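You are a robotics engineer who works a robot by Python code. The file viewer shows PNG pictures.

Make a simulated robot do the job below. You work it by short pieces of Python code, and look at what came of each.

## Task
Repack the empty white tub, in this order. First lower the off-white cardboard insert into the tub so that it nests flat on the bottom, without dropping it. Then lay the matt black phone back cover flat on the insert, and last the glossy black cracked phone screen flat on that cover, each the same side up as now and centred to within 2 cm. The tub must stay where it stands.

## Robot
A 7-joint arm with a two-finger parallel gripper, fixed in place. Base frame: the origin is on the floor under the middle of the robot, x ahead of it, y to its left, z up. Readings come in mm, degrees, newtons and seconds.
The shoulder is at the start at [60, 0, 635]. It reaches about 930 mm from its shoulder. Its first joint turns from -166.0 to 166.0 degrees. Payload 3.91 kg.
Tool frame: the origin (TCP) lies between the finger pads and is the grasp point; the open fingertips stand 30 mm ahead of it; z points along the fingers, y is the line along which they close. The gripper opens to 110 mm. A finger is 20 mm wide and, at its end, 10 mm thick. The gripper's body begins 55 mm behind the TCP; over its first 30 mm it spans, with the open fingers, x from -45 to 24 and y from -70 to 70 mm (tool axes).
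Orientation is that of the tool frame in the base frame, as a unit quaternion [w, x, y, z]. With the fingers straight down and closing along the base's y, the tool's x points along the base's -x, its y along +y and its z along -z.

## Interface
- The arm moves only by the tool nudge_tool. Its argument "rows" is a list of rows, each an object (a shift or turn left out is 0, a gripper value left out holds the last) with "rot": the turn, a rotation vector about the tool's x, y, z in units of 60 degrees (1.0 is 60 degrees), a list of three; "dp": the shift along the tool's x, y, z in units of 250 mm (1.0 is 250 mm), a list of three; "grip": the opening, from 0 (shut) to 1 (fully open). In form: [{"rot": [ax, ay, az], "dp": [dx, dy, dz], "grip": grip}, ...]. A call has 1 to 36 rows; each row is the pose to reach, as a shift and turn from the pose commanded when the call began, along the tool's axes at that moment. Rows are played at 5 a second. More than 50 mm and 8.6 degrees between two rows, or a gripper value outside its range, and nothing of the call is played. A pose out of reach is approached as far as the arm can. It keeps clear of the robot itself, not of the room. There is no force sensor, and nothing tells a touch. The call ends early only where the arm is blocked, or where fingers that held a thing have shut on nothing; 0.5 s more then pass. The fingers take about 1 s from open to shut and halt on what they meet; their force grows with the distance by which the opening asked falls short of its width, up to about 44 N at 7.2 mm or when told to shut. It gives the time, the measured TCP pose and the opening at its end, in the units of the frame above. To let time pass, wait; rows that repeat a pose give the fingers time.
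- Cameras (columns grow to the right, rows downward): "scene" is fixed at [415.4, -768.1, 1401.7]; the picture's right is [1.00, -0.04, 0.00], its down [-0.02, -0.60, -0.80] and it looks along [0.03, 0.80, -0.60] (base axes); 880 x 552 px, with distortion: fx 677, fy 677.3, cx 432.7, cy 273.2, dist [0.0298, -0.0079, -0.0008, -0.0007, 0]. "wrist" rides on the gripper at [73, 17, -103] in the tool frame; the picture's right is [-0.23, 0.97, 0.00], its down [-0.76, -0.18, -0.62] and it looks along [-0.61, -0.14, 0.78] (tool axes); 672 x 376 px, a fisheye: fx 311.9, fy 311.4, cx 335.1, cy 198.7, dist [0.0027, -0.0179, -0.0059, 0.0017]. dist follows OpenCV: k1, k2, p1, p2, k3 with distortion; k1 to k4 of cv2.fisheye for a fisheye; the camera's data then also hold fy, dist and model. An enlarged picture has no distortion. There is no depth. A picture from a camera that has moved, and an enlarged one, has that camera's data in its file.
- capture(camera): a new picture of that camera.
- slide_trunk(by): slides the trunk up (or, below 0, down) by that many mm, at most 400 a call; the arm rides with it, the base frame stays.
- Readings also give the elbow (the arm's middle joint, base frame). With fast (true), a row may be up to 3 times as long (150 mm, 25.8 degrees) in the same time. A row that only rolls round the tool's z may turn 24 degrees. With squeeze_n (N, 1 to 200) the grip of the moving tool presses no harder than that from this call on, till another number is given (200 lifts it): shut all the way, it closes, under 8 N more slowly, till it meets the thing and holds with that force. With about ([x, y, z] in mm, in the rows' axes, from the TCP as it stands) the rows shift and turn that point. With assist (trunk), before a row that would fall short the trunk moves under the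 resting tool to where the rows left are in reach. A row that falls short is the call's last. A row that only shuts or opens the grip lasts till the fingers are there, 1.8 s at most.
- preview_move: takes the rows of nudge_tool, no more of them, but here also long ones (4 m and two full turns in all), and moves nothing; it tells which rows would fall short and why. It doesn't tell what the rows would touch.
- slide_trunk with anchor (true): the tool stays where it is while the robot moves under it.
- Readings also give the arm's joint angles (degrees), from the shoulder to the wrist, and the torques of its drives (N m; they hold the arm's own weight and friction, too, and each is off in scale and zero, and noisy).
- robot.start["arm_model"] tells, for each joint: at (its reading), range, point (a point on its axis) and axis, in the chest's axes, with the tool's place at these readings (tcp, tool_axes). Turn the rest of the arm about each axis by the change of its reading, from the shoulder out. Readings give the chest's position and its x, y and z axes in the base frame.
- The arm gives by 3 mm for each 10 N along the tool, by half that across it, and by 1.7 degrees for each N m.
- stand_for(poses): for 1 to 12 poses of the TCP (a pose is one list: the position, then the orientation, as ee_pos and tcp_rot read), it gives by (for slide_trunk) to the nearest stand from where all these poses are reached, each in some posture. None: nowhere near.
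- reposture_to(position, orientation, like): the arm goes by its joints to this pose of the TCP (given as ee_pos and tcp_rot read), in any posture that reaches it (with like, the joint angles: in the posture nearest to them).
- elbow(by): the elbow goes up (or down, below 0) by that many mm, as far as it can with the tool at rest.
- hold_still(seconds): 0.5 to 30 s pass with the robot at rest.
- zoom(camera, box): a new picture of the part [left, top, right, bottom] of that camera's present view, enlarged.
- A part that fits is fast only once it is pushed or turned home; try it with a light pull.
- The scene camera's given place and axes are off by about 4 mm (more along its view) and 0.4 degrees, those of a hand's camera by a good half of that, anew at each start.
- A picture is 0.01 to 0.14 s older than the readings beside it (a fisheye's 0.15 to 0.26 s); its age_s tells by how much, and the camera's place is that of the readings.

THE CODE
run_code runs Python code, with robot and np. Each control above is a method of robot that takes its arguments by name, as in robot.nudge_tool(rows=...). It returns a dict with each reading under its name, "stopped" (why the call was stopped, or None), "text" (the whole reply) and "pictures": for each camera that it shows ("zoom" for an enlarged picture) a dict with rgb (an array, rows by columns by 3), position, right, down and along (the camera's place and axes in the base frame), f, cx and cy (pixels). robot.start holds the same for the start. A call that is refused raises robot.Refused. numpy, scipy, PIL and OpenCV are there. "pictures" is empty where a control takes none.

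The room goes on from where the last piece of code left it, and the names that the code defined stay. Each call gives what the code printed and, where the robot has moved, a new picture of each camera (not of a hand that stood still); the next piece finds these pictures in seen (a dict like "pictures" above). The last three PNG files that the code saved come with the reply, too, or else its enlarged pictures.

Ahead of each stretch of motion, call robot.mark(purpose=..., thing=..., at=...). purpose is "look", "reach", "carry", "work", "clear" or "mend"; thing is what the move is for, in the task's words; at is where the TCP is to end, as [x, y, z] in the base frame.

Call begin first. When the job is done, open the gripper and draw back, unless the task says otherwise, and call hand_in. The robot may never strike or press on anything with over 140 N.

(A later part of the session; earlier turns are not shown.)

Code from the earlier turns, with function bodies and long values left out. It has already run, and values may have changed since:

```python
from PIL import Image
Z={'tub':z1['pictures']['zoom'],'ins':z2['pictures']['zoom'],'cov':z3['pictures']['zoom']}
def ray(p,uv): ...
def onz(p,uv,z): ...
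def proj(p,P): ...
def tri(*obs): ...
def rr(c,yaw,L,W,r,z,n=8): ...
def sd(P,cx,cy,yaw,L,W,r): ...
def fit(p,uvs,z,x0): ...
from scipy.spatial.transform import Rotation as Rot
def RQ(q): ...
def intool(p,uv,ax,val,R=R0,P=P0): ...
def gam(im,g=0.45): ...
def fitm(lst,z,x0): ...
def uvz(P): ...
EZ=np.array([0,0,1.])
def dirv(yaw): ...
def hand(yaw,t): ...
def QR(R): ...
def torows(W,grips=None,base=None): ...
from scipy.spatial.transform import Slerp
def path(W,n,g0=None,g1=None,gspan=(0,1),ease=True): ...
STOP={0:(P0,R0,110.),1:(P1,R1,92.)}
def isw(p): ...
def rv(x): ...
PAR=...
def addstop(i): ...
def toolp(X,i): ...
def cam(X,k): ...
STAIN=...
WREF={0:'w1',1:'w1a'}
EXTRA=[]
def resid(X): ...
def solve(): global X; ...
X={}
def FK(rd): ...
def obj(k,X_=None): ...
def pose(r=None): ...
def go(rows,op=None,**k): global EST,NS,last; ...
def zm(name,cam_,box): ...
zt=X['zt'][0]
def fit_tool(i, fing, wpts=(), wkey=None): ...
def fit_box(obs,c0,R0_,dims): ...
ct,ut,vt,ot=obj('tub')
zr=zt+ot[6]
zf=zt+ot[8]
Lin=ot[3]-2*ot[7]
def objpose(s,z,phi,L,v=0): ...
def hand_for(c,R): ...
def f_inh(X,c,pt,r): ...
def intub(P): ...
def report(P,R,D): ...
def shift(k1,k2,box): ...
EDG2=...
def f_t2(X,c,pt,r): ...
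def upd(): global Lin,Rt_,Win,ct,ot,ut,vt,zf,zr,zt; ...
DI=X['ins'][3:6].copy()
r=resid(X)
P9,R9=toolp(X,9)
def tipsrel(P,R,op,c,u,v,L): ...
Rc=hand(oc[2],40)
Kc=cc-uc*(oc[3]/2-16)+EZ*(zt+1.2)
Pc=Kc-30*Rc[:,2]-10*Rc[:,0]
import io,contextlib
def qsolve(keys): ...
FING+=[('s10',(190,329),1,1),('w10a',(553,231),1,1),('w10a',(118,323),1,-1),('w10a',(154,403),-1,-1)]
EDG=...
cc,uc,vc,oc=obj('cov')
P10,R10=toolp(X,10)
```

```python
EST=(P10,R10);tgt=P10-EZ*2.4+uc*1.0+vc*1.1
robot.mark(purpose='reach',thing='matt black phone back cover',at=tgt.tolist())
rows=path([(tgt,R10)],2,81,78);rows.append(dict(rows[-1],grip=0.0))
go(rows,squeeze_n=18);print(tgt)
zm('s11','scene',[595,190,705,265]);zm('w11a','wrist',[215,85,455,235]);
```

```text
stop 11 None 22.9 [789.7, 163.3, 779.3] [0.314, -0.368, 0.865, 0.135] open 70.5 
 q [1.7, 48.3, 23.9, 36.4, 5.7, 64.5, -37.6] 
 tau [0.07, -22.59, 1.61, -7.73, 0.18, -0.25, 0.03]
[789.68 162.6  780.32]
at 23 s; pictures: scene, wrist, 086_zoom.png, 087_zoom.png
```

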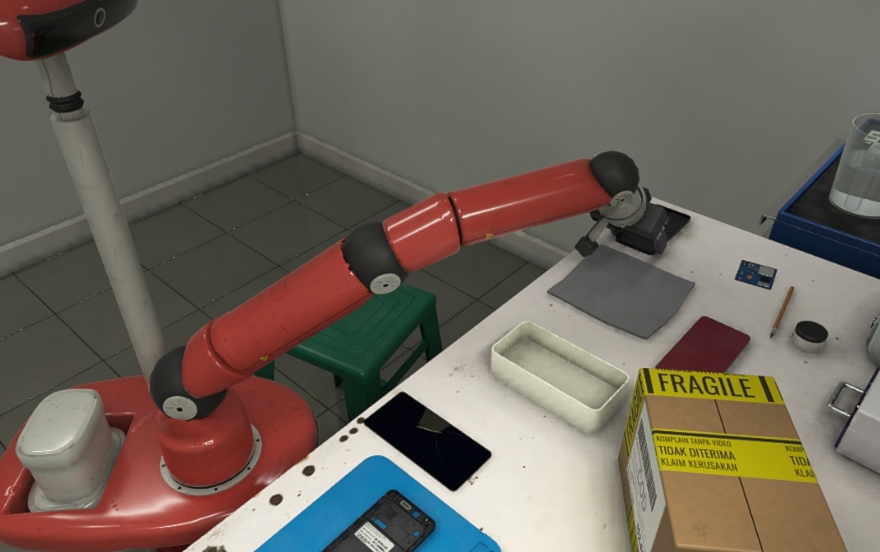

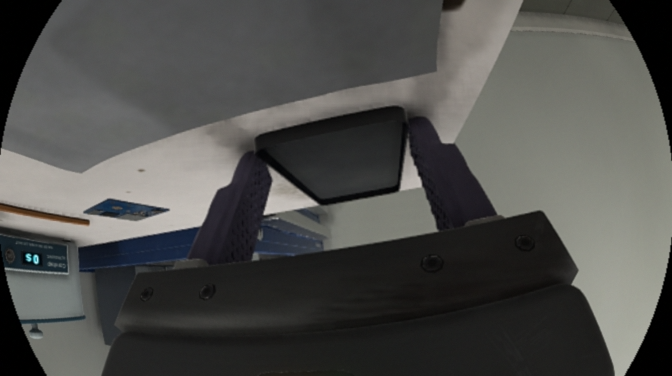

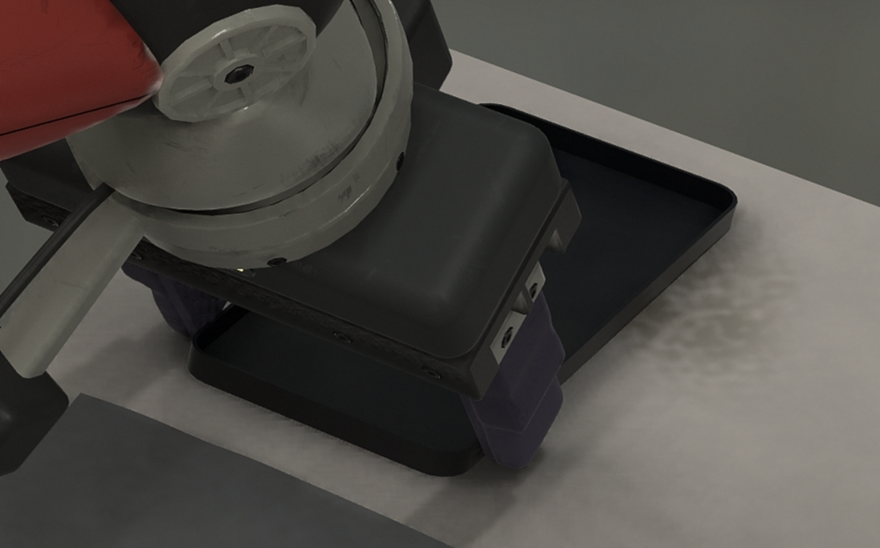

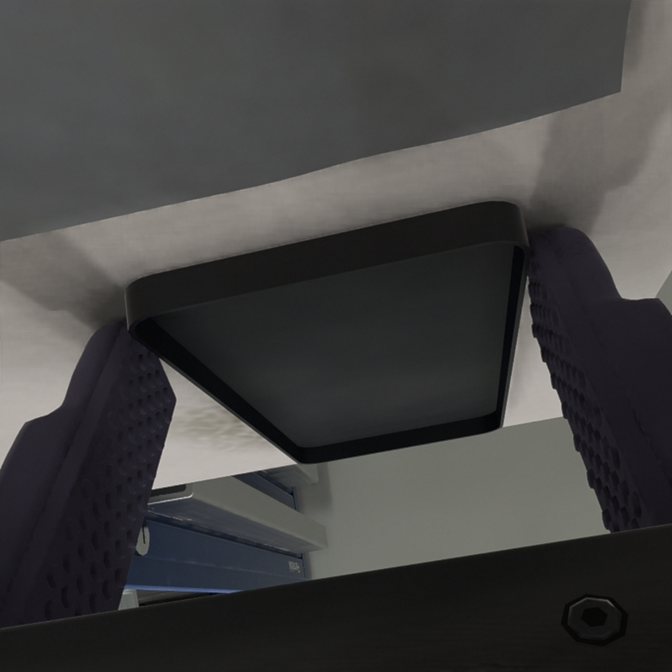

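```python
P11,R11=pose()
robot.mark(purpose='carry',thing='matt black phone back cover',at=(ct-ut*70+EZ*825).tolist())
go(path([(P11+EZ*25-uc*8,R11)],5))
zm('s12','scene',[590,175,710,265]);zm('w12a','wrist',[215,85,455,235]);
```

```text
stop 12 None 24.4 [783.9, 158.1, 804.0] [0.313, -0.368, 0.865, 0.135] open 70.5 
 q [0.9, 48.7, 23.5, 30.8, 5.4, 69.5, -36.7] 
 tau [-0.14, -24.39, 1.68, -8.24, 0.4, -0.66, 0.01]
at 24 s; pictures: scene, wrist, 090_zoom.png, 091_zoom.png
```

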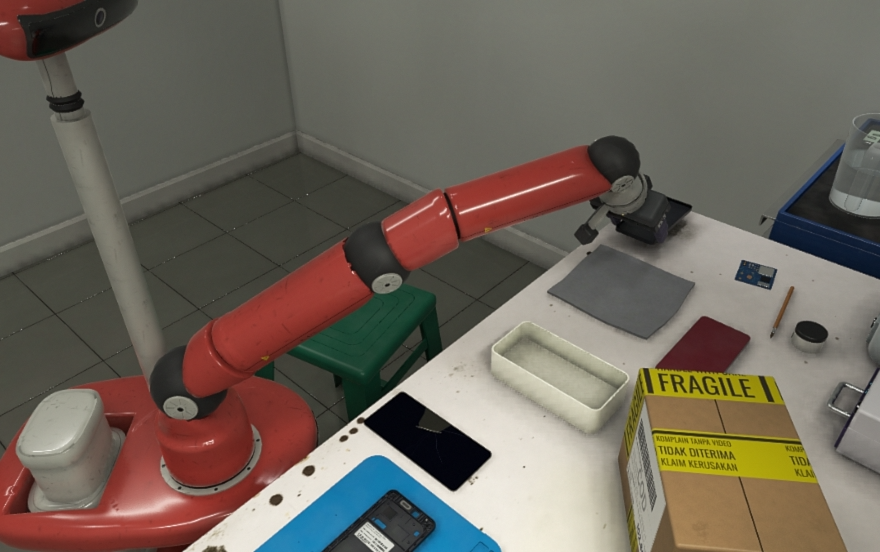

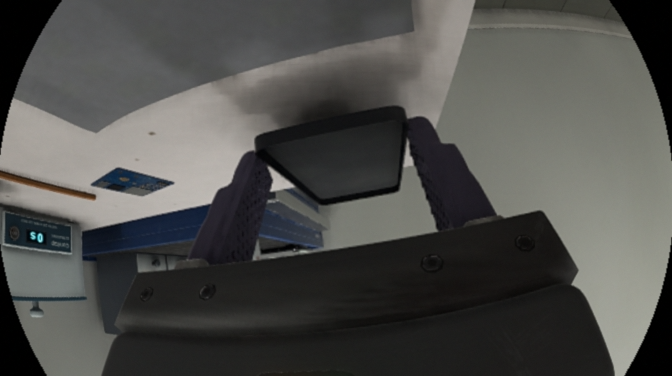

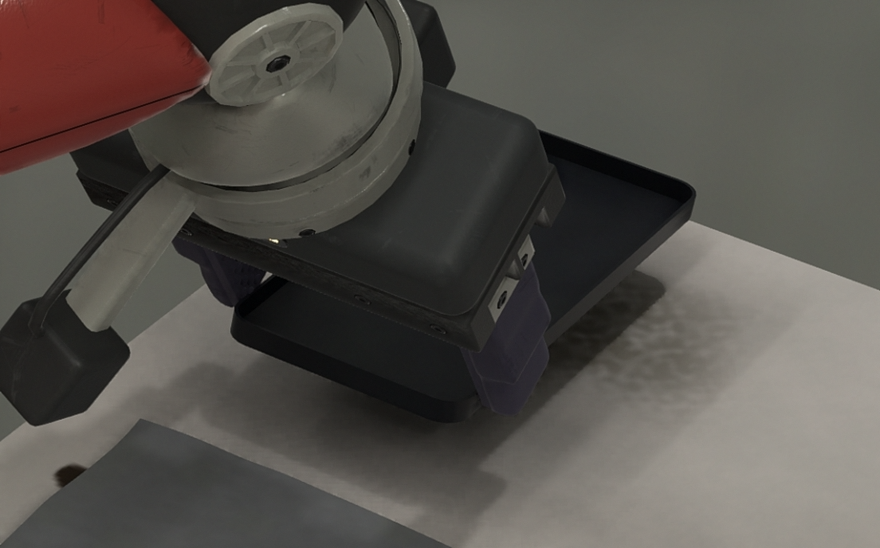

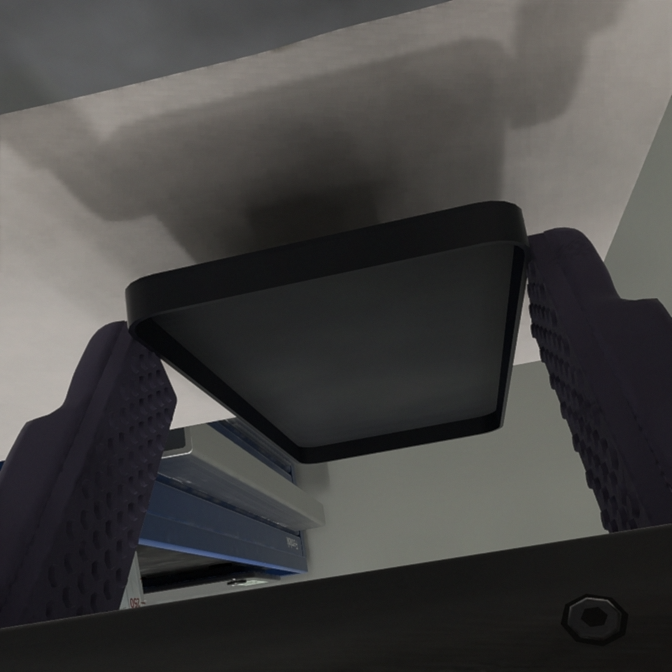

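```python
def edge_res(cm,uvs,c,R,o,lev):
    out=[]
    for uv in uvs:
        p,d=ray(cm,uv);p=R.T@(p-c);d=R.T@d;out.append(p+d*(lev-p[2])/d[2])
    return sd(np.array(out),0,0,0,*o[3:6])
PAR['dt2']=(np.array([-2.5,0.5,0]),[5,5,2])
EDG3=[('s9t',[(153,178),(215,119),(297,65),(500,168),(650,250),(711,293),(650,368),(576,429),(400,332),(250,247)],'top',0),('s9t',[(161,178),(297,71),(500,174),(702,293),(576,423),(400,325)],'top',1),('s9t',[(555,523)],'bot',0)]
def f_t3(X,c,pt,r):
    o=X['tub'].copy();o[:3]+=X['dt2']
    for k,uvs,lev,ins in EDG3:
        z=X['zt'][0]+{'top':o[6],'bot':0}[lev]
        r.extend((sd(np.array([onz(c(k),uv,z) for uv in uvs]),*o[:6])+(o[7] if ins else 0))/0.4)
EXTRA.append(f_t3)
cP0,cR0=R11.T@(cc+EZ*zt-P11),R11.T@np.c_[uc,vc,EZ]
PAR['cin']=(np.zeros(6),[2,2,2,.5,.5,1]);addstop(12);WREF[12]='w12a'
CIN=[('w12a',[(145,277),(300,240),(450,207),(490,201)],0),('w12a',[(128,329),(220,400),(295,459),(400,449),(480,434),(529,250),(517,330),(300,281),(450,247)],1),('s12',[(696,195),(620,156),(233,313)],1),('s12',[(450,423),(340,386)],0)]
def f_cin(X,c,pt,r):
    for k,uvs,t in CIN:
        P,R=toolp(X,Z[k]['stop']);r.extend(edge_res(c(k),uvs,P+R@(cP0+X['cin'][:3]),R@rv(X['cin'][3:])@cR0,X['cov'],t*X['cov'][6])/0.5)
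EXTRA.append(f_cin)
TK='dt2'
def upd():
    global zt,ct,ut,vt,ot,zr,zf,Lin,Win,Rt_
    o=X['tub'].copy();o[:3]+=X[TK]
    zt=X['zt'][0];ct,ut,vt,ot=obj('tub',{'tub':o});zr=zt+ot[6];zf=zt+ot[8];Lin=ot[3]-2*ot[7];Win=ot[4]-2*ot[7];Rt_=np.c_[ut,vt,EZ]
qsolve(['zt','cov','cin','dt2','t12','tub'])
inP=cP0+X['cin'][:3];inR=rv(X['cin'][3:])@cR0;DC=X['cov'][[3,4,6]]
for uv in [(290,132),(450,222),(660,341),(200,206)]: print('insert top edge',intub(onz(cam(X,'s9t'),uv,zf+DI[2])))
EST=toolp(X,12);Ps,Rs=EST
Pa,Ra=hand_for(*objpose(4.0,zr+9+151*np.sin(np.radians(3)),3,DC[0]));report(Pa,Ra,DC)
sl=Slerp([0,1],Rot.from_matrix([Rs,Ra]))
mid=Ps*.5+Pa*.5;mid[2]=Pa[2]+12
rows=path([(mid,sl(.5).as_matrix()),(Pa,Ra)],22)
pv=robot.preview_move(rows=rows)['text'];print(pv,Ps,Pa)
```

```text
zt [750.27] +- [0.4]
tub [ 601.5  -147.66  -44.94  163.3    82.28   10.93   42.76    2.02    1.55] +- [0.3  0.3  0.12 0.37 0.19 0.31 0.17 0.09 0.29]
cov [839.72 215.04  46.18 151.12  70.81   7.98   6.72] +- [0.53 0.58 0.12 0.42 0.25 0.46 0.11]
dt2 [-3.9  -0.19  0.09] +- [0.18 0.19 0.29]
cin [-0.27  0.19  1.61  0.34 -0.16 -0.22] +- [0.45 0.26 0.8  0.22 0.11 0.22]
t12 [-0.13 -0.19  1.39  0.1   0.   -0.03] +- [0.46 0.52 0.48 0.09 0.08 0.08]
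rms 0.9056469540737366 max 4.346804604473389
insert top edge [ 3.35 36.51 13.56]
insert top edge [68.84 35.78 13.56]
insert top edge [147.77  34.56  13.56]
insert top edge [  2.74 -13.21  13.56]
tub inside 159.26642909484113 78.24843746668448 41.20690084813566
-1 0 [array([  4.  , -35.41,  58.11]), array([ 4.  , 35.41, 58.11])]
-1 1 [array([  4.35, -35.41,  64.82]), array([ 4.35, 35.41, 64.82])]
1 0 [array([154.91, -35.41,  50.2 ]), array([154.91,  35.41,  50.2 ])]
1 1 [array([155.26, -35.41,  56.91]), array([155.26,  35.41,  56.91])]
tip 1 [array([ 17.87, -38.93,  57.93]), array([17.89, 39.07, 58.67])]
tip -1 [array([ 33.88, -39.05,  69.91]), array([33.9 , 38.95, 70.65])]
every row is in reach [783.77 157.91 805.39] [546.59 -97.42 840.13]
at 24 s; pictures: scene, wrist
```

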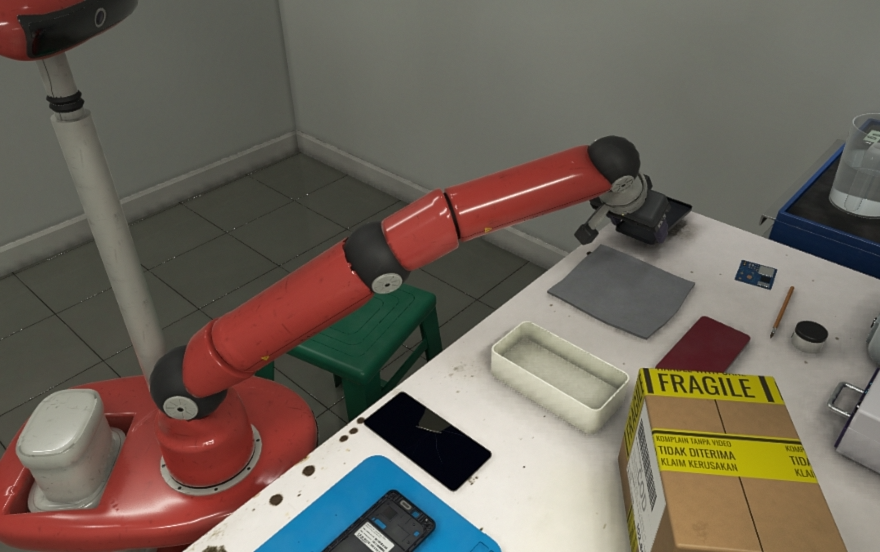

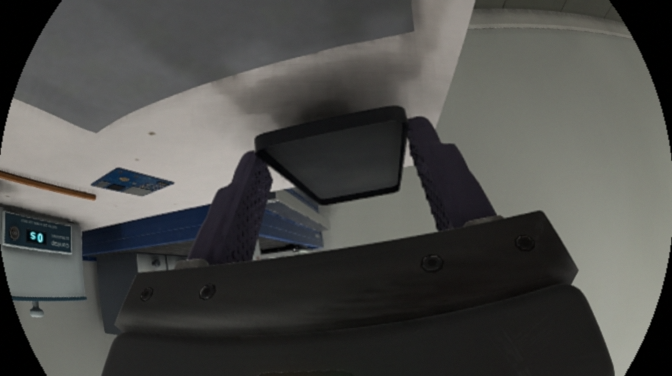

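```python
go(rows,op=70.5);print(Pa,QR(Ra))
zm('s13','scene',[470,290,645,435]);zm('w13a','wrist',[215,45,455,235]);
```

```text
stop 13 None 29.0 [546.3, -99.0, 839.0] [0.293, 0.361, 0.877, -0.117] open 70.5 
 q [-1.1, 1.9, -3.4, 95.1, -28.1, 57.3, 52.6] 
 tau [0.08, -11.47, -0.22, -8.99, -0.53, -0.45, -0.03]
[546.59 -97.42 840.13] [np.float64(0.2935239137859805), np.float64(0.3634311561856883), np.float64(0.8764916886973451), np.float64(-0.11629198765938466)]
at 29 s; pictures: scene, wrist, 096_zoom.png, 097_zoom.png
```

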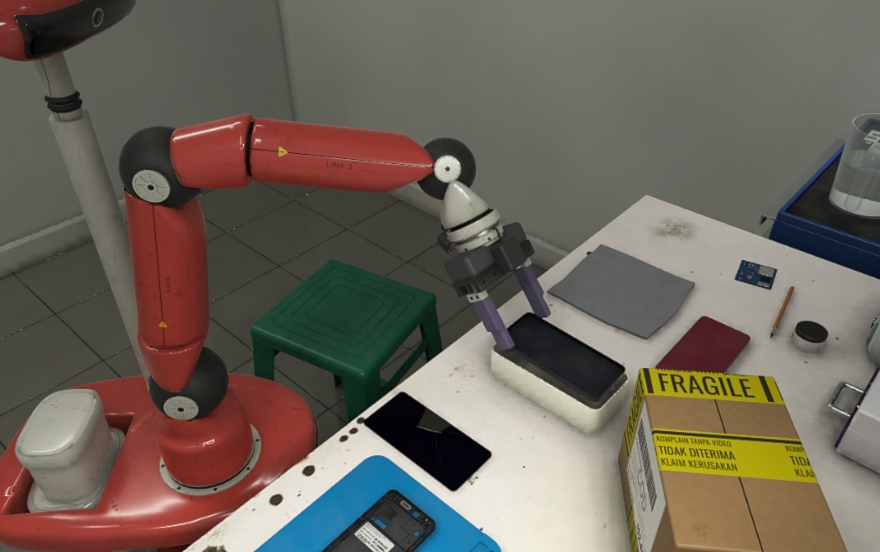

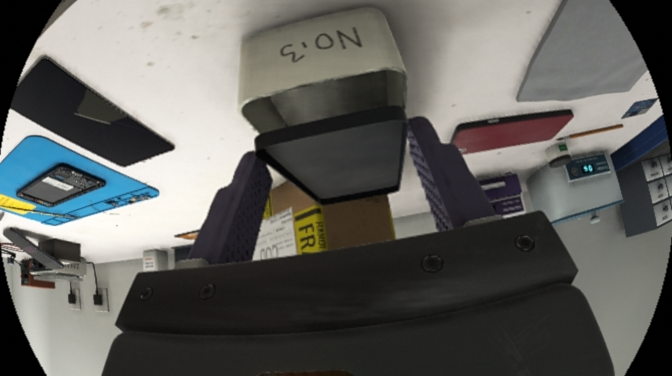

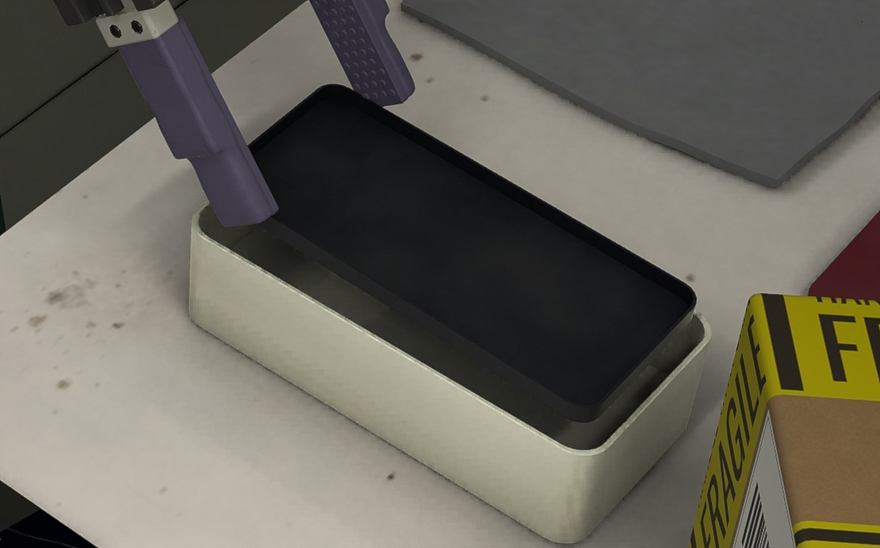

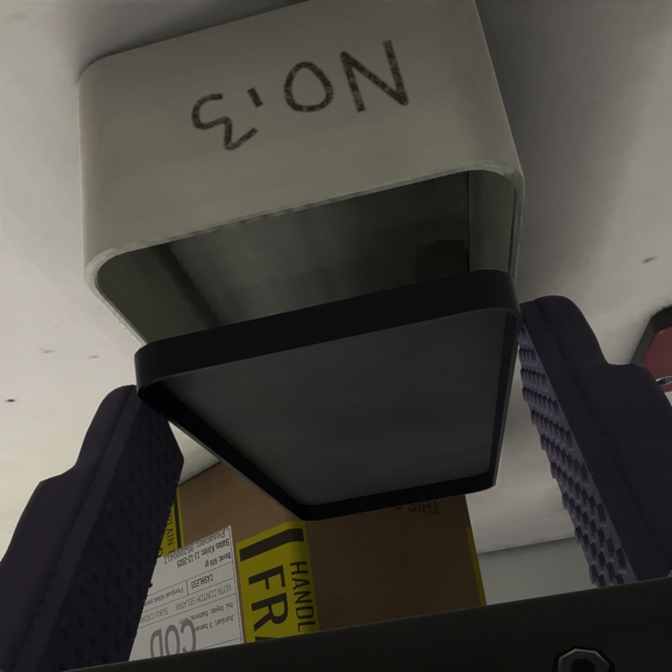

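```python
addstop(13);WREF[13]='w13a'
FING+=[('s13',(279,209),-1,-1),('s13',(402,103),-1,1)]
CIN+=[('s13',[(334,84),(285,117),(450,150),(600,236),(670,277),(697,299)],1),('s13',[(580,422),(450,345)],0)]
EDG3+=[('w13a',[(83,278),(120,324),(524,180),(520,250),(300,204),(440,171),(150,240)],'top',0),('w13a',[(300,211),(440,177),(150,247),(97,278),(512,250)],'top',1),('w13a',[(150,41),(250,15)],'bot',0)]
STAIN[3].append(('w13a',(10,401)));STAIN[5].append(('w13a',(649,260)))
qsolve(['zt','cov','cin','dt2','t13','tub'])
inP=cP0+X['cin'][:3];inR=rv(X['cin'][3:])@cR0;DC=X['cov'][[3,4,6]]
report(*toolp(X,13),DC)
```

```text
zt [750.36] +- [0.39]
tub [ 601.44 -147.73  -44.91  163.16   82.21   10.79   42.92    1.96    1.64] +- [0.28 0.28 0.11 0.34 0.18 0.31 0.16 0.08 0.29]
cov [839.74 214.87  46.16 151.13  70.55   7.85   6.71] +- [0.5  0.55 0.12 0.38 0.23 0.44 0.1 ]
dt2 [-4.08 -0.3   0.52] +- [0.17 0.18 0.21]
cin [-0.02 -0.27  1.11  0.61 -0.11  0.12] +- [0.21 0.23 0.42 0.22 0.08 0.2 ]
t13 [ 1.04  0.47 -0.29  0.04 -0.12  0.04] +- [0.28 0.3  0.27 0.07 0.08 0.07]
rms 0.9354445683739702 max 4.569190397745868
tub inside 159.22592530206902 78.28437357192513 41.28154640680566
-1 0 [array([  4.47, -34.58,  56.86]), array([ 5.23, 35.97, 56.77])]
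-1 1 [array([  4.82, -34.57,  63.56]), array([ 5.58, 35.98, 63.46])]
1 0 [array([155.39, -36.22,  48.96]), array([156.15,  34.33,  48.86])]
1 1 [array([155.74, -36.21,  55.65]), array([156.5 ,  34.34,  55.56])]
tip 1 [array([ 19.1 , -38.39,  56.39]), array([19.37, 39.61, 57.04])]
tip -1 [array([ 35.1 , -38.54,  68.38]), array([35.37, 39.46, 69.03])]
at 29 s; pictures: none, as the robot has not moved
```

```python
EST=toolp(X,13)
Pb,Rb=hand_for(*objpose(6.0,zf+44.6+1.0,12.0,DC[0]))
report(Pb,Rb,DC)
robot.mark(purpose='carry',thing='matt black phone back cover',at=Pb.tolist())
go(path([(Pb,Rb)],9),op=70.5);print(Pb)
zm('s14','scene',[470,290,645,435]);zm('w14a','wrist',[215,45,455,235]);
print(shift('s13','s14',(520,470,640,548)))
```

```text
tub inside 159.22592530206902 78.28437357192513 41.28154640680566
-1 0 [array([  6.  , -35.28,  45.6 ]), array([ 6.  , 35.28, 45.6 ])]
-1 1 [array([  7.39, -35.28,  52.16]), array([ 7.39, 35.28, 52.16])]
1 0 [array([153.83, -35.28,  14.18]), array([153.83,  35.28,  14.18])]
1 1 [array([155.22, -35.28,  20.74]), array([155.22,  35.28,  20.74])]
tip 1 [array([ 20.42, -38.93,  42.83]), array([19.97, 39.07, 43.67])]
tip -1 [array([ 38.1 , -38.92,  52.17]), array([37.65, 39.07, 53.01])]
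stop 14 None 31.3 [551.1, -102.1, 825.7] [0.228, 0.366, 0.898, -0.085] open 70.5 
 q [1.2, 5.2, -4.3, 90.5, -18.4, 62.3, 44.4] 
 tau [0.25, -12.53, -0.35, -8.82, -0.48, -0.47, 0.06]
[ 550.99 -103.06  826.44]
(0.999628102713752, array([ 0.09, -0.02], dtype=float32))
at 31 s; pictures: scene, wrist, 100_zoom.png, 101_zoom.png
```

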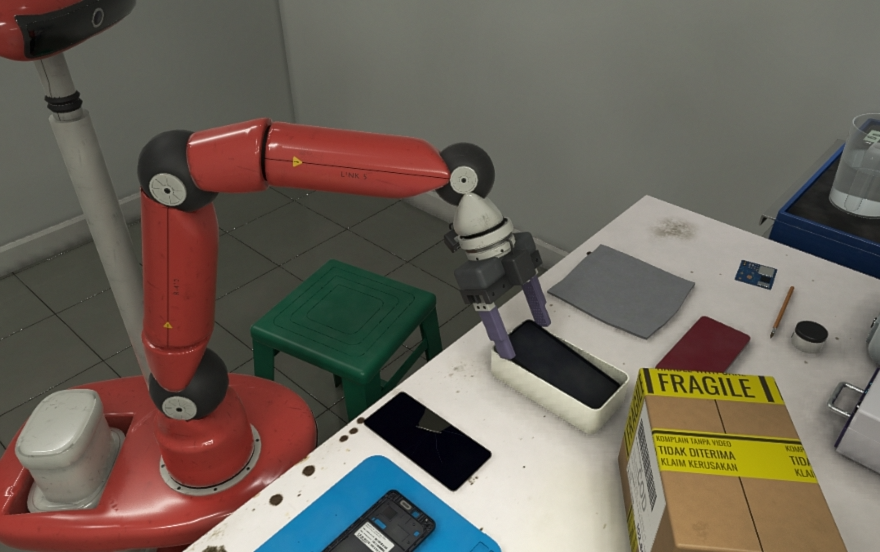

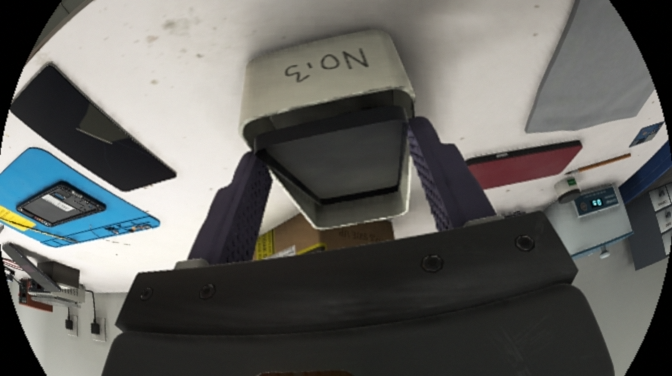

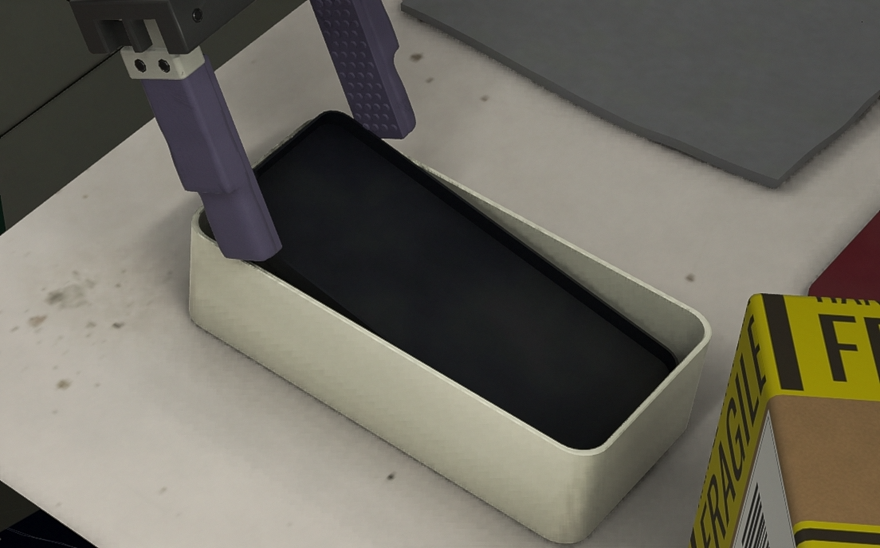

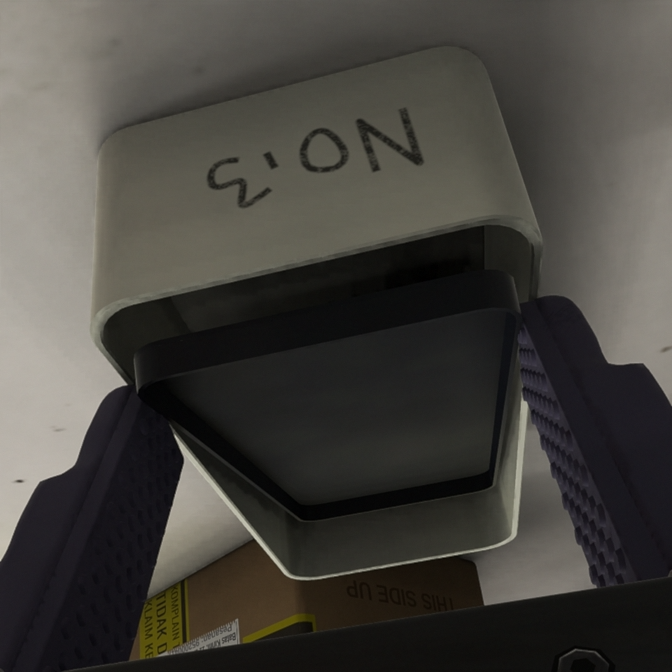

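```python
addstop(14);WREF[14]='w14a'
FING+=[('s14',(283,248),-1,-1),('s14',(402,139),-1,1)]
CIN+=[('s14',[(333,110),(500,229),(600,303),(660,347)],1)]
EDG3+=[('w14a',[(90,331),(115,371),(543,245),(300,257),(440,224),(150,293),(230,509),(300,580),(400,567),(490,550),(522,480)],'top',0),('w14a',[(300,265),(440,231),(150,300),(103,331),(531,250)],'top',1),('w14a',[(150,119),(300,81),(420,50)],'bot',0)]
STAIN[3].append(('w14a',(19,481)))
qsolve(['cin','dt2','t14'])
inP=cP0+X['cin'][:3];inR=rv(X['cin'][3:])@cR0;DC=X['cov'][[3,4,6]]
report(*toolp(X,14),DC)
```

```text
dt2 [-4.15 -0.34  0.36] +- [0.16 0.17 0.17]
cin [ 0.14 -0.29  0.98  0.69 -0.02  0.18] +- [0.19 0.2  0.4  0.2  0.08 0.19]
t14 [-0.33 -0.13  0.52  0.05  0.09  0.01] +- [0.25 0.27 0.25 0.07 0.08 0.07]
rms 0.9486603473189464 max 4.690936616685816
tub inside 159.4007969570882 78.35921584835535 41.31169852345761
-1 0 [array([  5.39, -34.78,  45.52]), array([ 5.37, 35.75, 45.69])]
-1 1 [array([  6.76, -34.8 ,  52.07]), array([ 6.75, 35.73, 52.24])]
1 0 [array([153.24, -34.68,  14.43]), array([153.23,  35.85,  14.6 ])]
1 1 [array([154.62, -34.69,  20.98]), array([154.61,  35.84,  21.16])]
tip 1 [array([ 20.02, -38.51,  42.62]), array([19.44, 39.48, 43.69])]
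tip -1 [array([ 37.67, -38.51,  52.03]), array([37.09, 39.48, 53.1 ])]
at 31 s; pictures: none, as the robot has not moved
```

```python
EST=toolp(X,14)
Pd=EST[0]-EZ*1.2+ut*0.8-vt*0.3
robot.mark(purpose='carry',thing='matt black phone back cover',at=Pd.tolist())
rows=path([(Pd,EST[1])],2);rows.append(dict(rows[-1],grip=77/110))
go(rows)
zm('s15','scene',[470,290,645,435]);zm('scrB','scene',[335,385,500,495])
print(shift('s13','s15',(520,470,640,548)))
Image.fromarray(gam(Z['s15']['rgb'],.6)).save('a.png')
```

```text
stop 15 None 32.4 [550.1, -103.8, 826.7] [0.227, 0.366, 0.898, -0.087] open 79.2 
 q [1.3, 5.3, -4.4, 90.4, -18.3, 62.5, 44.2] 
 tau [-0.65, -10.64, 0.25, -8.16, -0.06, -0.17, 0.1]
(0.9957869620675669, array([-0.54,  1.16], dtype=float32))
at 32 s; pictures: scene, wrist, a.png
```

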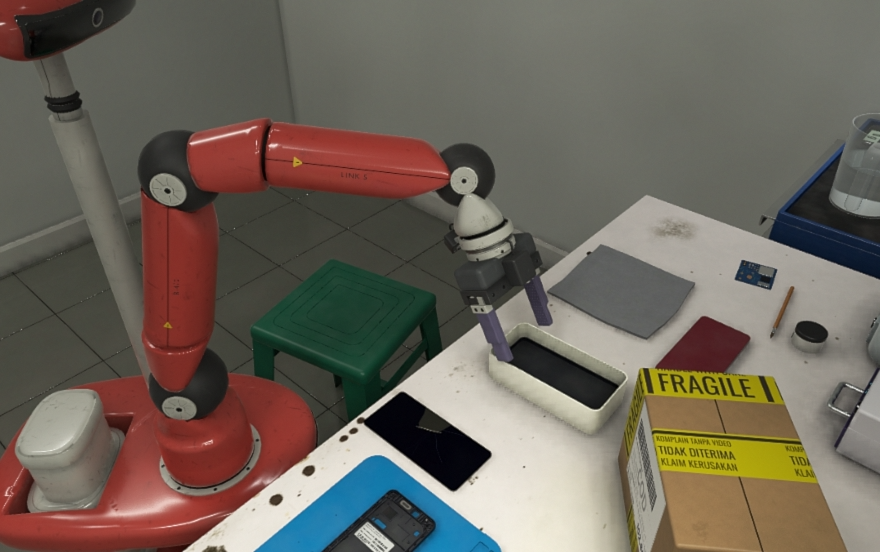

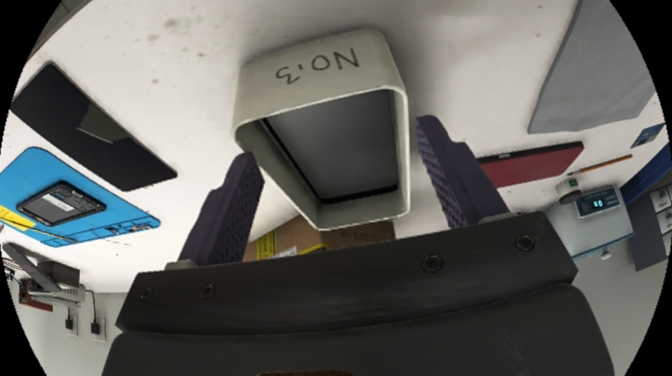

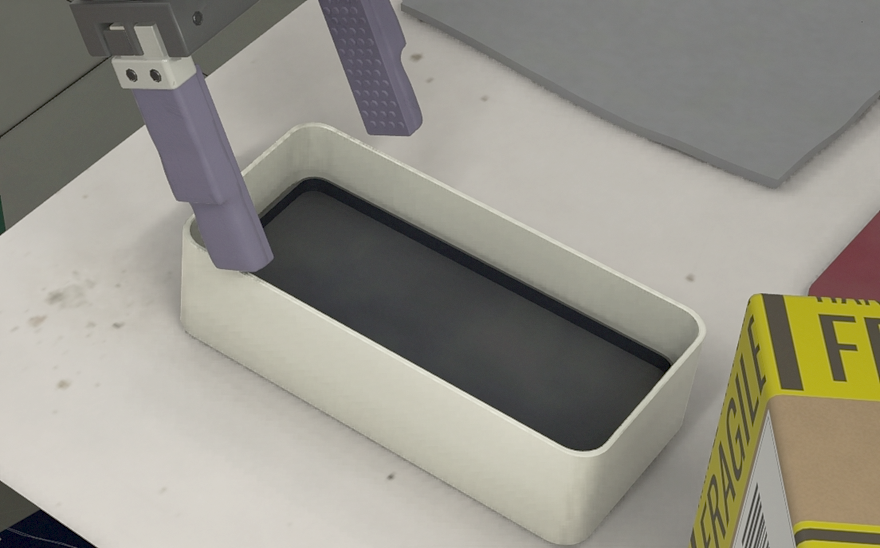

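```python
cs,us,vs,os_=obj('scr');print(os_)
Rsg=hand(os_[2],0);Fs=cs-us*(os_[3]/2-12)+EZ*(zt+0.3);Psg=Fs-30*Rsg[:,2]
Ps,Rs=pose();pres=Psg+EZ*22
sl=Slerp([0,1],Rot.from_matrix([Rs,Rsg]))
mid=Ps*.45+pres*.55;mid[2]=Ps[2]+24
rows=path([(Ps+EZ*20,sl(.02).as_matrix()),(mid,sl(.6).as_matrix()),(pres,Rsg)],15,79,88,(0.3,0.8))
# clearance of the fingertips over the tub on the way
for r in rows:
    p=Ps+Rs@np.array(r['dp'])*250;R=Rs@rv(np.array(r['rot'])*60);print(intub(p+R@[10,54,30]),intub(p+R@[-10,54,30]))
print(robot.preview_move(rows=rows)['text'])
```

```text
[ 424.64 -226.19  -45.06  152.49   70.42    5.11    2.35]
[20.03 52.77 47.85] [37.68 52.78 57.27]
[19.93 52.76 58.49] [37.6  52.78 67.85]
[19.53 52.45 64.48] [37.3  52.46 73.67]
[16.45 46.43 65.56] [34.45 46.44 74.3 ]
[ 9.34 31.65 66.42] [27.73 31.64 74.3 ]
[-1.24  9.27 67.02] [17.61  9.24 73.7 ]
[-13.42 -16.66  67.42] [  5.86 -16.71  72.74]
[-24.46 -40.25  67.67] [ -4.88 -40.33  71.75]
[-33.15 -58.87  65.45] [-13.39 -58.97  68.55]
[-41.11 -76.03  57.97] [-21.23 -76.15  60.19]
[-48.12 -91.25  47.81] [-28.17 -91.38  49.26]
[ -53.95 -103.98   37.39] [ -33.97 -104.14   38.23]
[ -58.39 -113.73   28.62] [ -38.39 -113.89   29.  ]
[ -61.22 -119.97   22.77] [ -41.22 -120.14   22.87]
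[ -62.21 -122.17   20.68] [ -42.21 -122.34   20.68]
every row is in reach
at 32 s; pictures: scene, wrist
```

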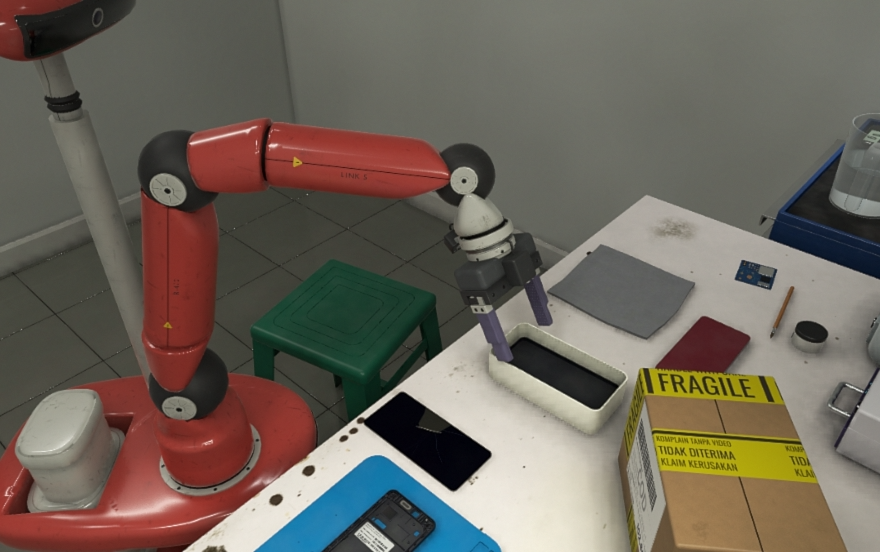

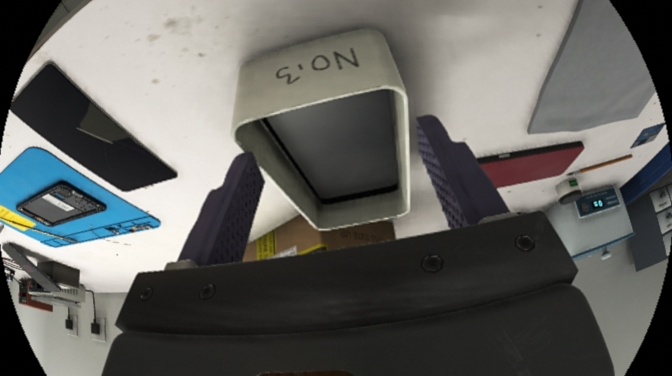

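```python
zm('w15a','wrist',[215,20,455,240])
for r in rows[:5]: r.pop('grip')
robot.mark(purpose='reach',thing='glossy black cracked phone screen',at=Psg.tolist())
go(rows,op=88);print(pres,QR(Rsg))
zm('s16','scene',[335,355,470,455]);zm('w16a','wrist',[215,65,455,245]);zm('s16t','scene',[480,305,645,440]);
```

```text
stop 16 None 35.8 [379.3, -181.7, 799.9] [0.0, 0.382, 0.924, 0.003] open 86.6 
 q [14.1, -2.9, -14.9, 99.9, -0.4, 83.0, 16.0] 
 tau [-0.16, -7.98, 0.03, -8.5, -0.08, 0.04, 0.06]
[ 379.26 -180.72  802.57] [np.float64(0.0), np.float64(0.38313623465806984), np.float64(0.923691845634699), np.float64(0.0)]
at 36 s; pictures: scene, wrist, 111_zoom.png, 112_zoom.png, 113_zoom.png
```

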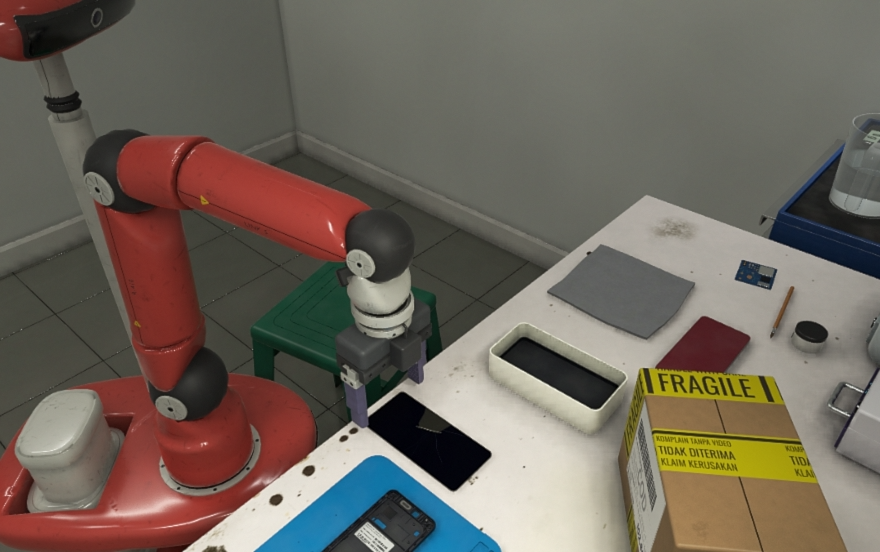

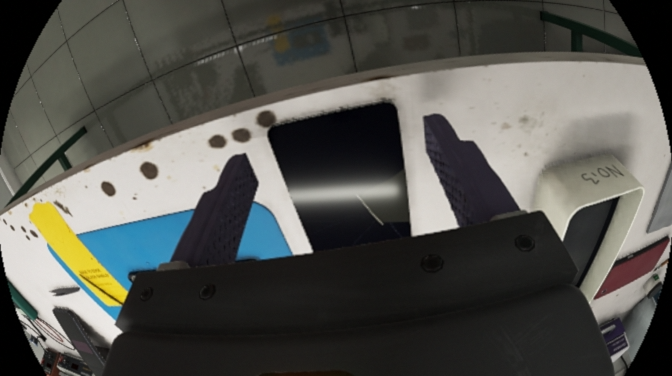

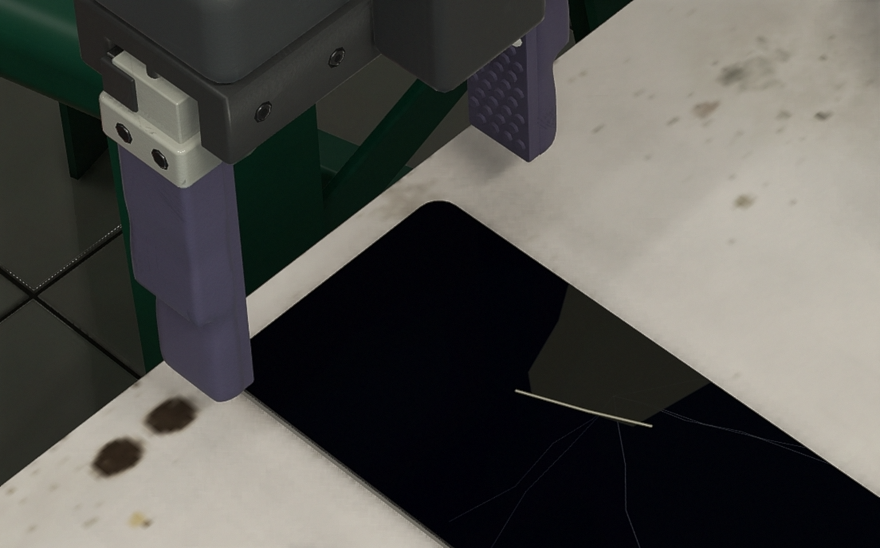

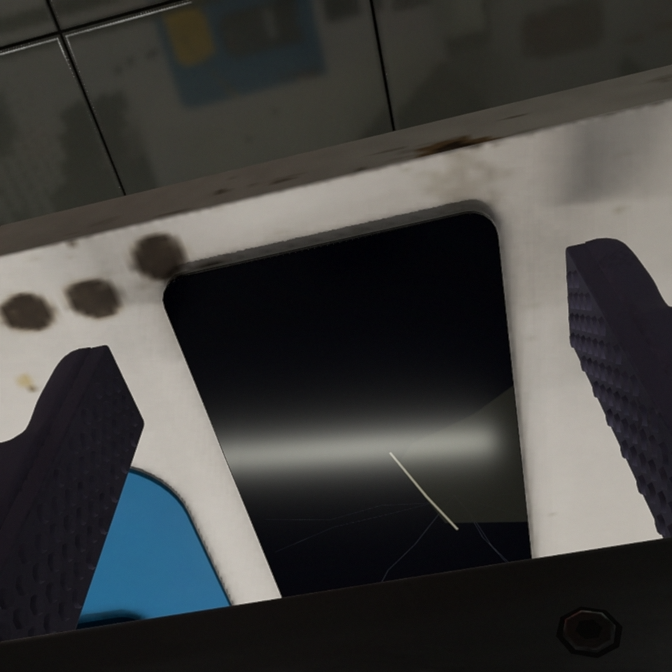

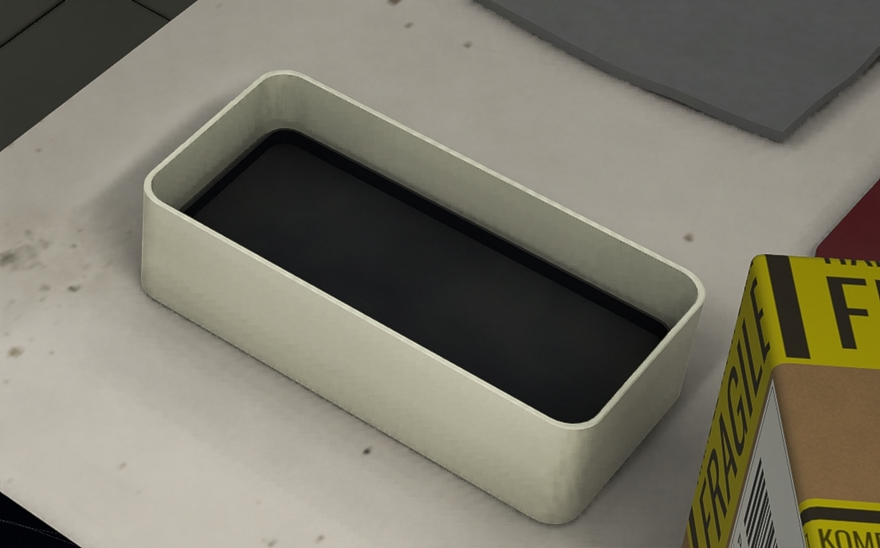

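```python
STOP[16]=(*STOP[16][:2],86.7);addstop(16);WREF[16]='w16a'
FING+=[('s16',(471,123),1,1),('s16',(530,163),-1,1),('s16',(254,381),-1,-1),('w16a',(566,248),1,1),('w16a',(108,345),1,-1),('w16a',(145,424),-1,-1)]
STAIN[0].append(('w16a',(28,311)));STAIN[1].append(('w16a',(94,298)))
EDG+=[('w16a',[(163,298),(220,444),(275,583),(499,240),(515,400),(530,545),(330,242),(440,217)],'scr','top',0),('w16a',[(330,231),(440,205)],'scr','bot',0)]
PAR['dt3']=(np.array([-6,-2,1.5]),[5,5,2])
EDG4=[('s16t',[(143,186),(205,126),(283,69),(490,169),(650,252),(705,293),(650,363),(574,430),(400,339),(250,259)],'top',0),('s16t',[(151,186),(283,75),(490,175),(696,293),(574,424),(400,332)],'top',1),('s16t',[(555,524)],'bot',0)]
def f_t4(X,c,pt,r):
    o=X['tub'].copy();o[:3]+=X['dt3']
    for k,uvs,lev,ins in EDG4:
        z=X['zt'][0]+{'top':o[6],'bot':0}[lev]
        r.extend((sd(np.array([onz(c(k),uv,z) for uv in uvs]),*o[:6])+(o[7] if ins else 0))/0.4)
EXTRA.append(f_t4);TK='dt3'
qsolve(['zt','scr','dt3','t16','cov'])
cs,us,vs,os_=obj('scr');P16,R16=toolp(X,16);tipsrel(P16,R16,86.7,cs,us,vs,os_[3])
zm('s16c','scene',[490,325,570,380]);zm('s16d','scene',[555,355,635,415])
Image.fromarray(gam(Z['s16c']['rgb'],.6)).save('a.png');Image.fromarray(gam(Z['s16d']['rgb'],.6)).save('b.png');Image.fromarray(gam(Z['w15a']['rgb'],.6)).save('c.png')
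```

```text
zt [750.18] +- [0.37]
scr [ 424.19 -226.4   -45.01  153.37   70.96    6.27    2.73] +- [0.32 0.39 0.19 0.58 0.35 0.7  0.38]
cov [839.91 214.97  46.14 151.1   70.57   7.6    6.7 ] +- [0.49 0.54 0.11 0.37 0.22 0.44 0.1 ]
t16 [ 0.57  0.6   1.07 -0.06 -0.07 -0.06] +- [0.3  0.34 0.31 0.08 0.09 0.08]
dt3 [-6.51 -1.45  1.86] +- [0.18 0.19 0.29]
rms 0.9492079403451429 max 4.639557080099945
1 1 [ 3.27 44.21 21.05]
1 -1 [  3.31 -42.49  20.55]
-1 1 [23.27 44.22 21.03]
-1 -1 [ 23.31 -42.48  20.54]
at 36 s; pictures: a.png, b.png, c.png
```

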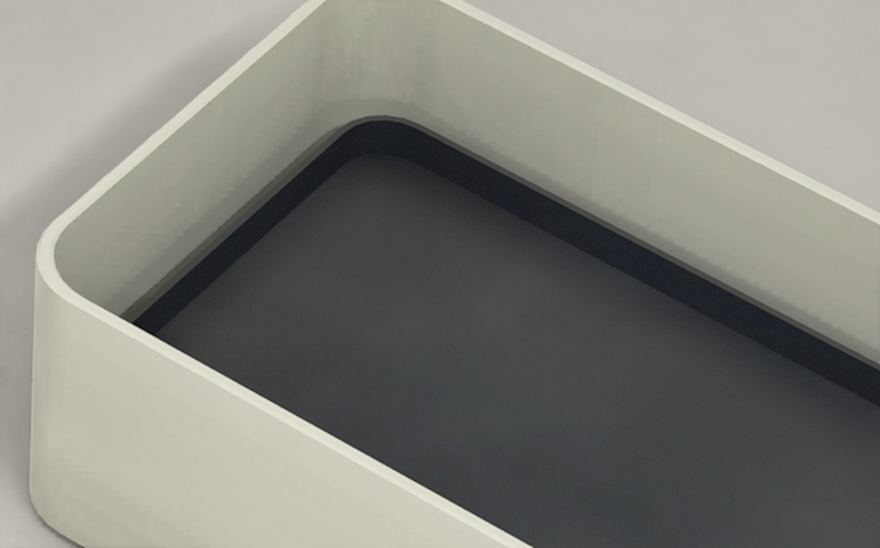

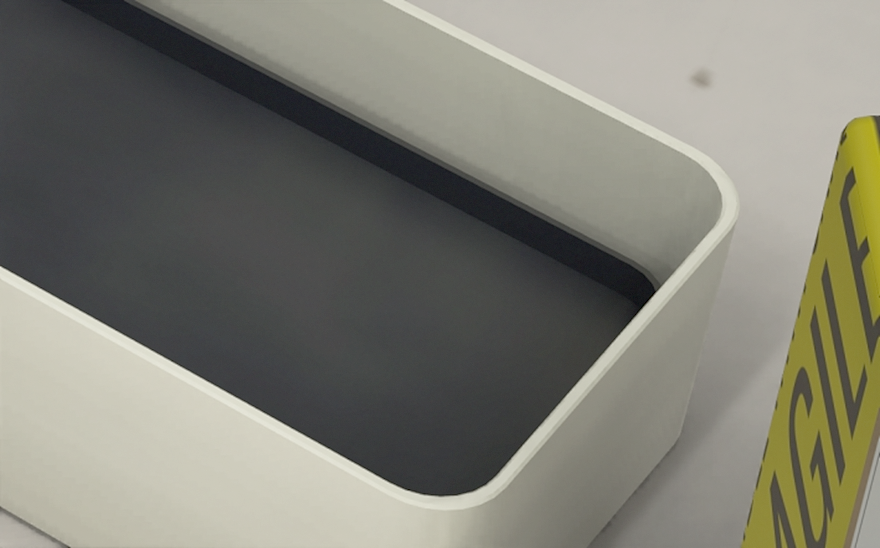

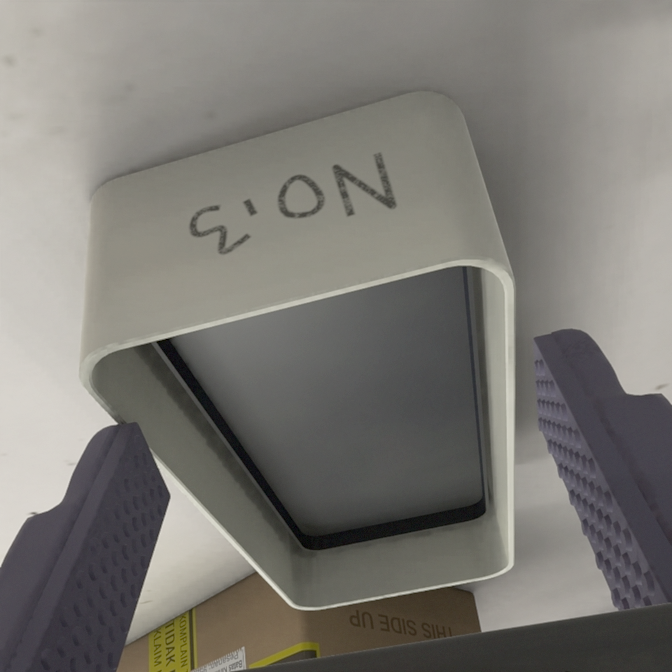

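```python
EST=(P16,R16)
Rsg=hand(os_[2],0);Fs=cs-us*(os_[3]/2-13)+EZ*(zt+0.0);Psg=Fs-30*Rsg[:,2]
robot.mark(purpose='reach',thing='glossy black cracked phone screen',at=Psg.tolist())
go(path([(Psg,Rsg)],6,86.6,80,(0,0.6)));print(Psg,QR(Rsg))
zm('s17','scene',[335,375,445,455]);zm('w17a','wrist',[195,85,455,235]);
```

```text
stop 17 None 37.4 [377.7, -181.7, 780.7] [-0.001, 0.382, 0.924, 0.002] open 80.3 
 q [14.2, -2.9, -15.0, 103.2, -0.5, 79.8, 15.9] 
 tau [-0.35, -8.81, 0.29, -8.18, -0.03, -0.04, 0.06]
[ 379.16 -181.37  780.18] [np.float64(0.0), np.float64(0.3827382496723918), np.float64(0.9238568245338203), np.float64(0.0)]
at 37 s; pictures: scene, wrist, 118_zoom.png, 119_zoom.png
```

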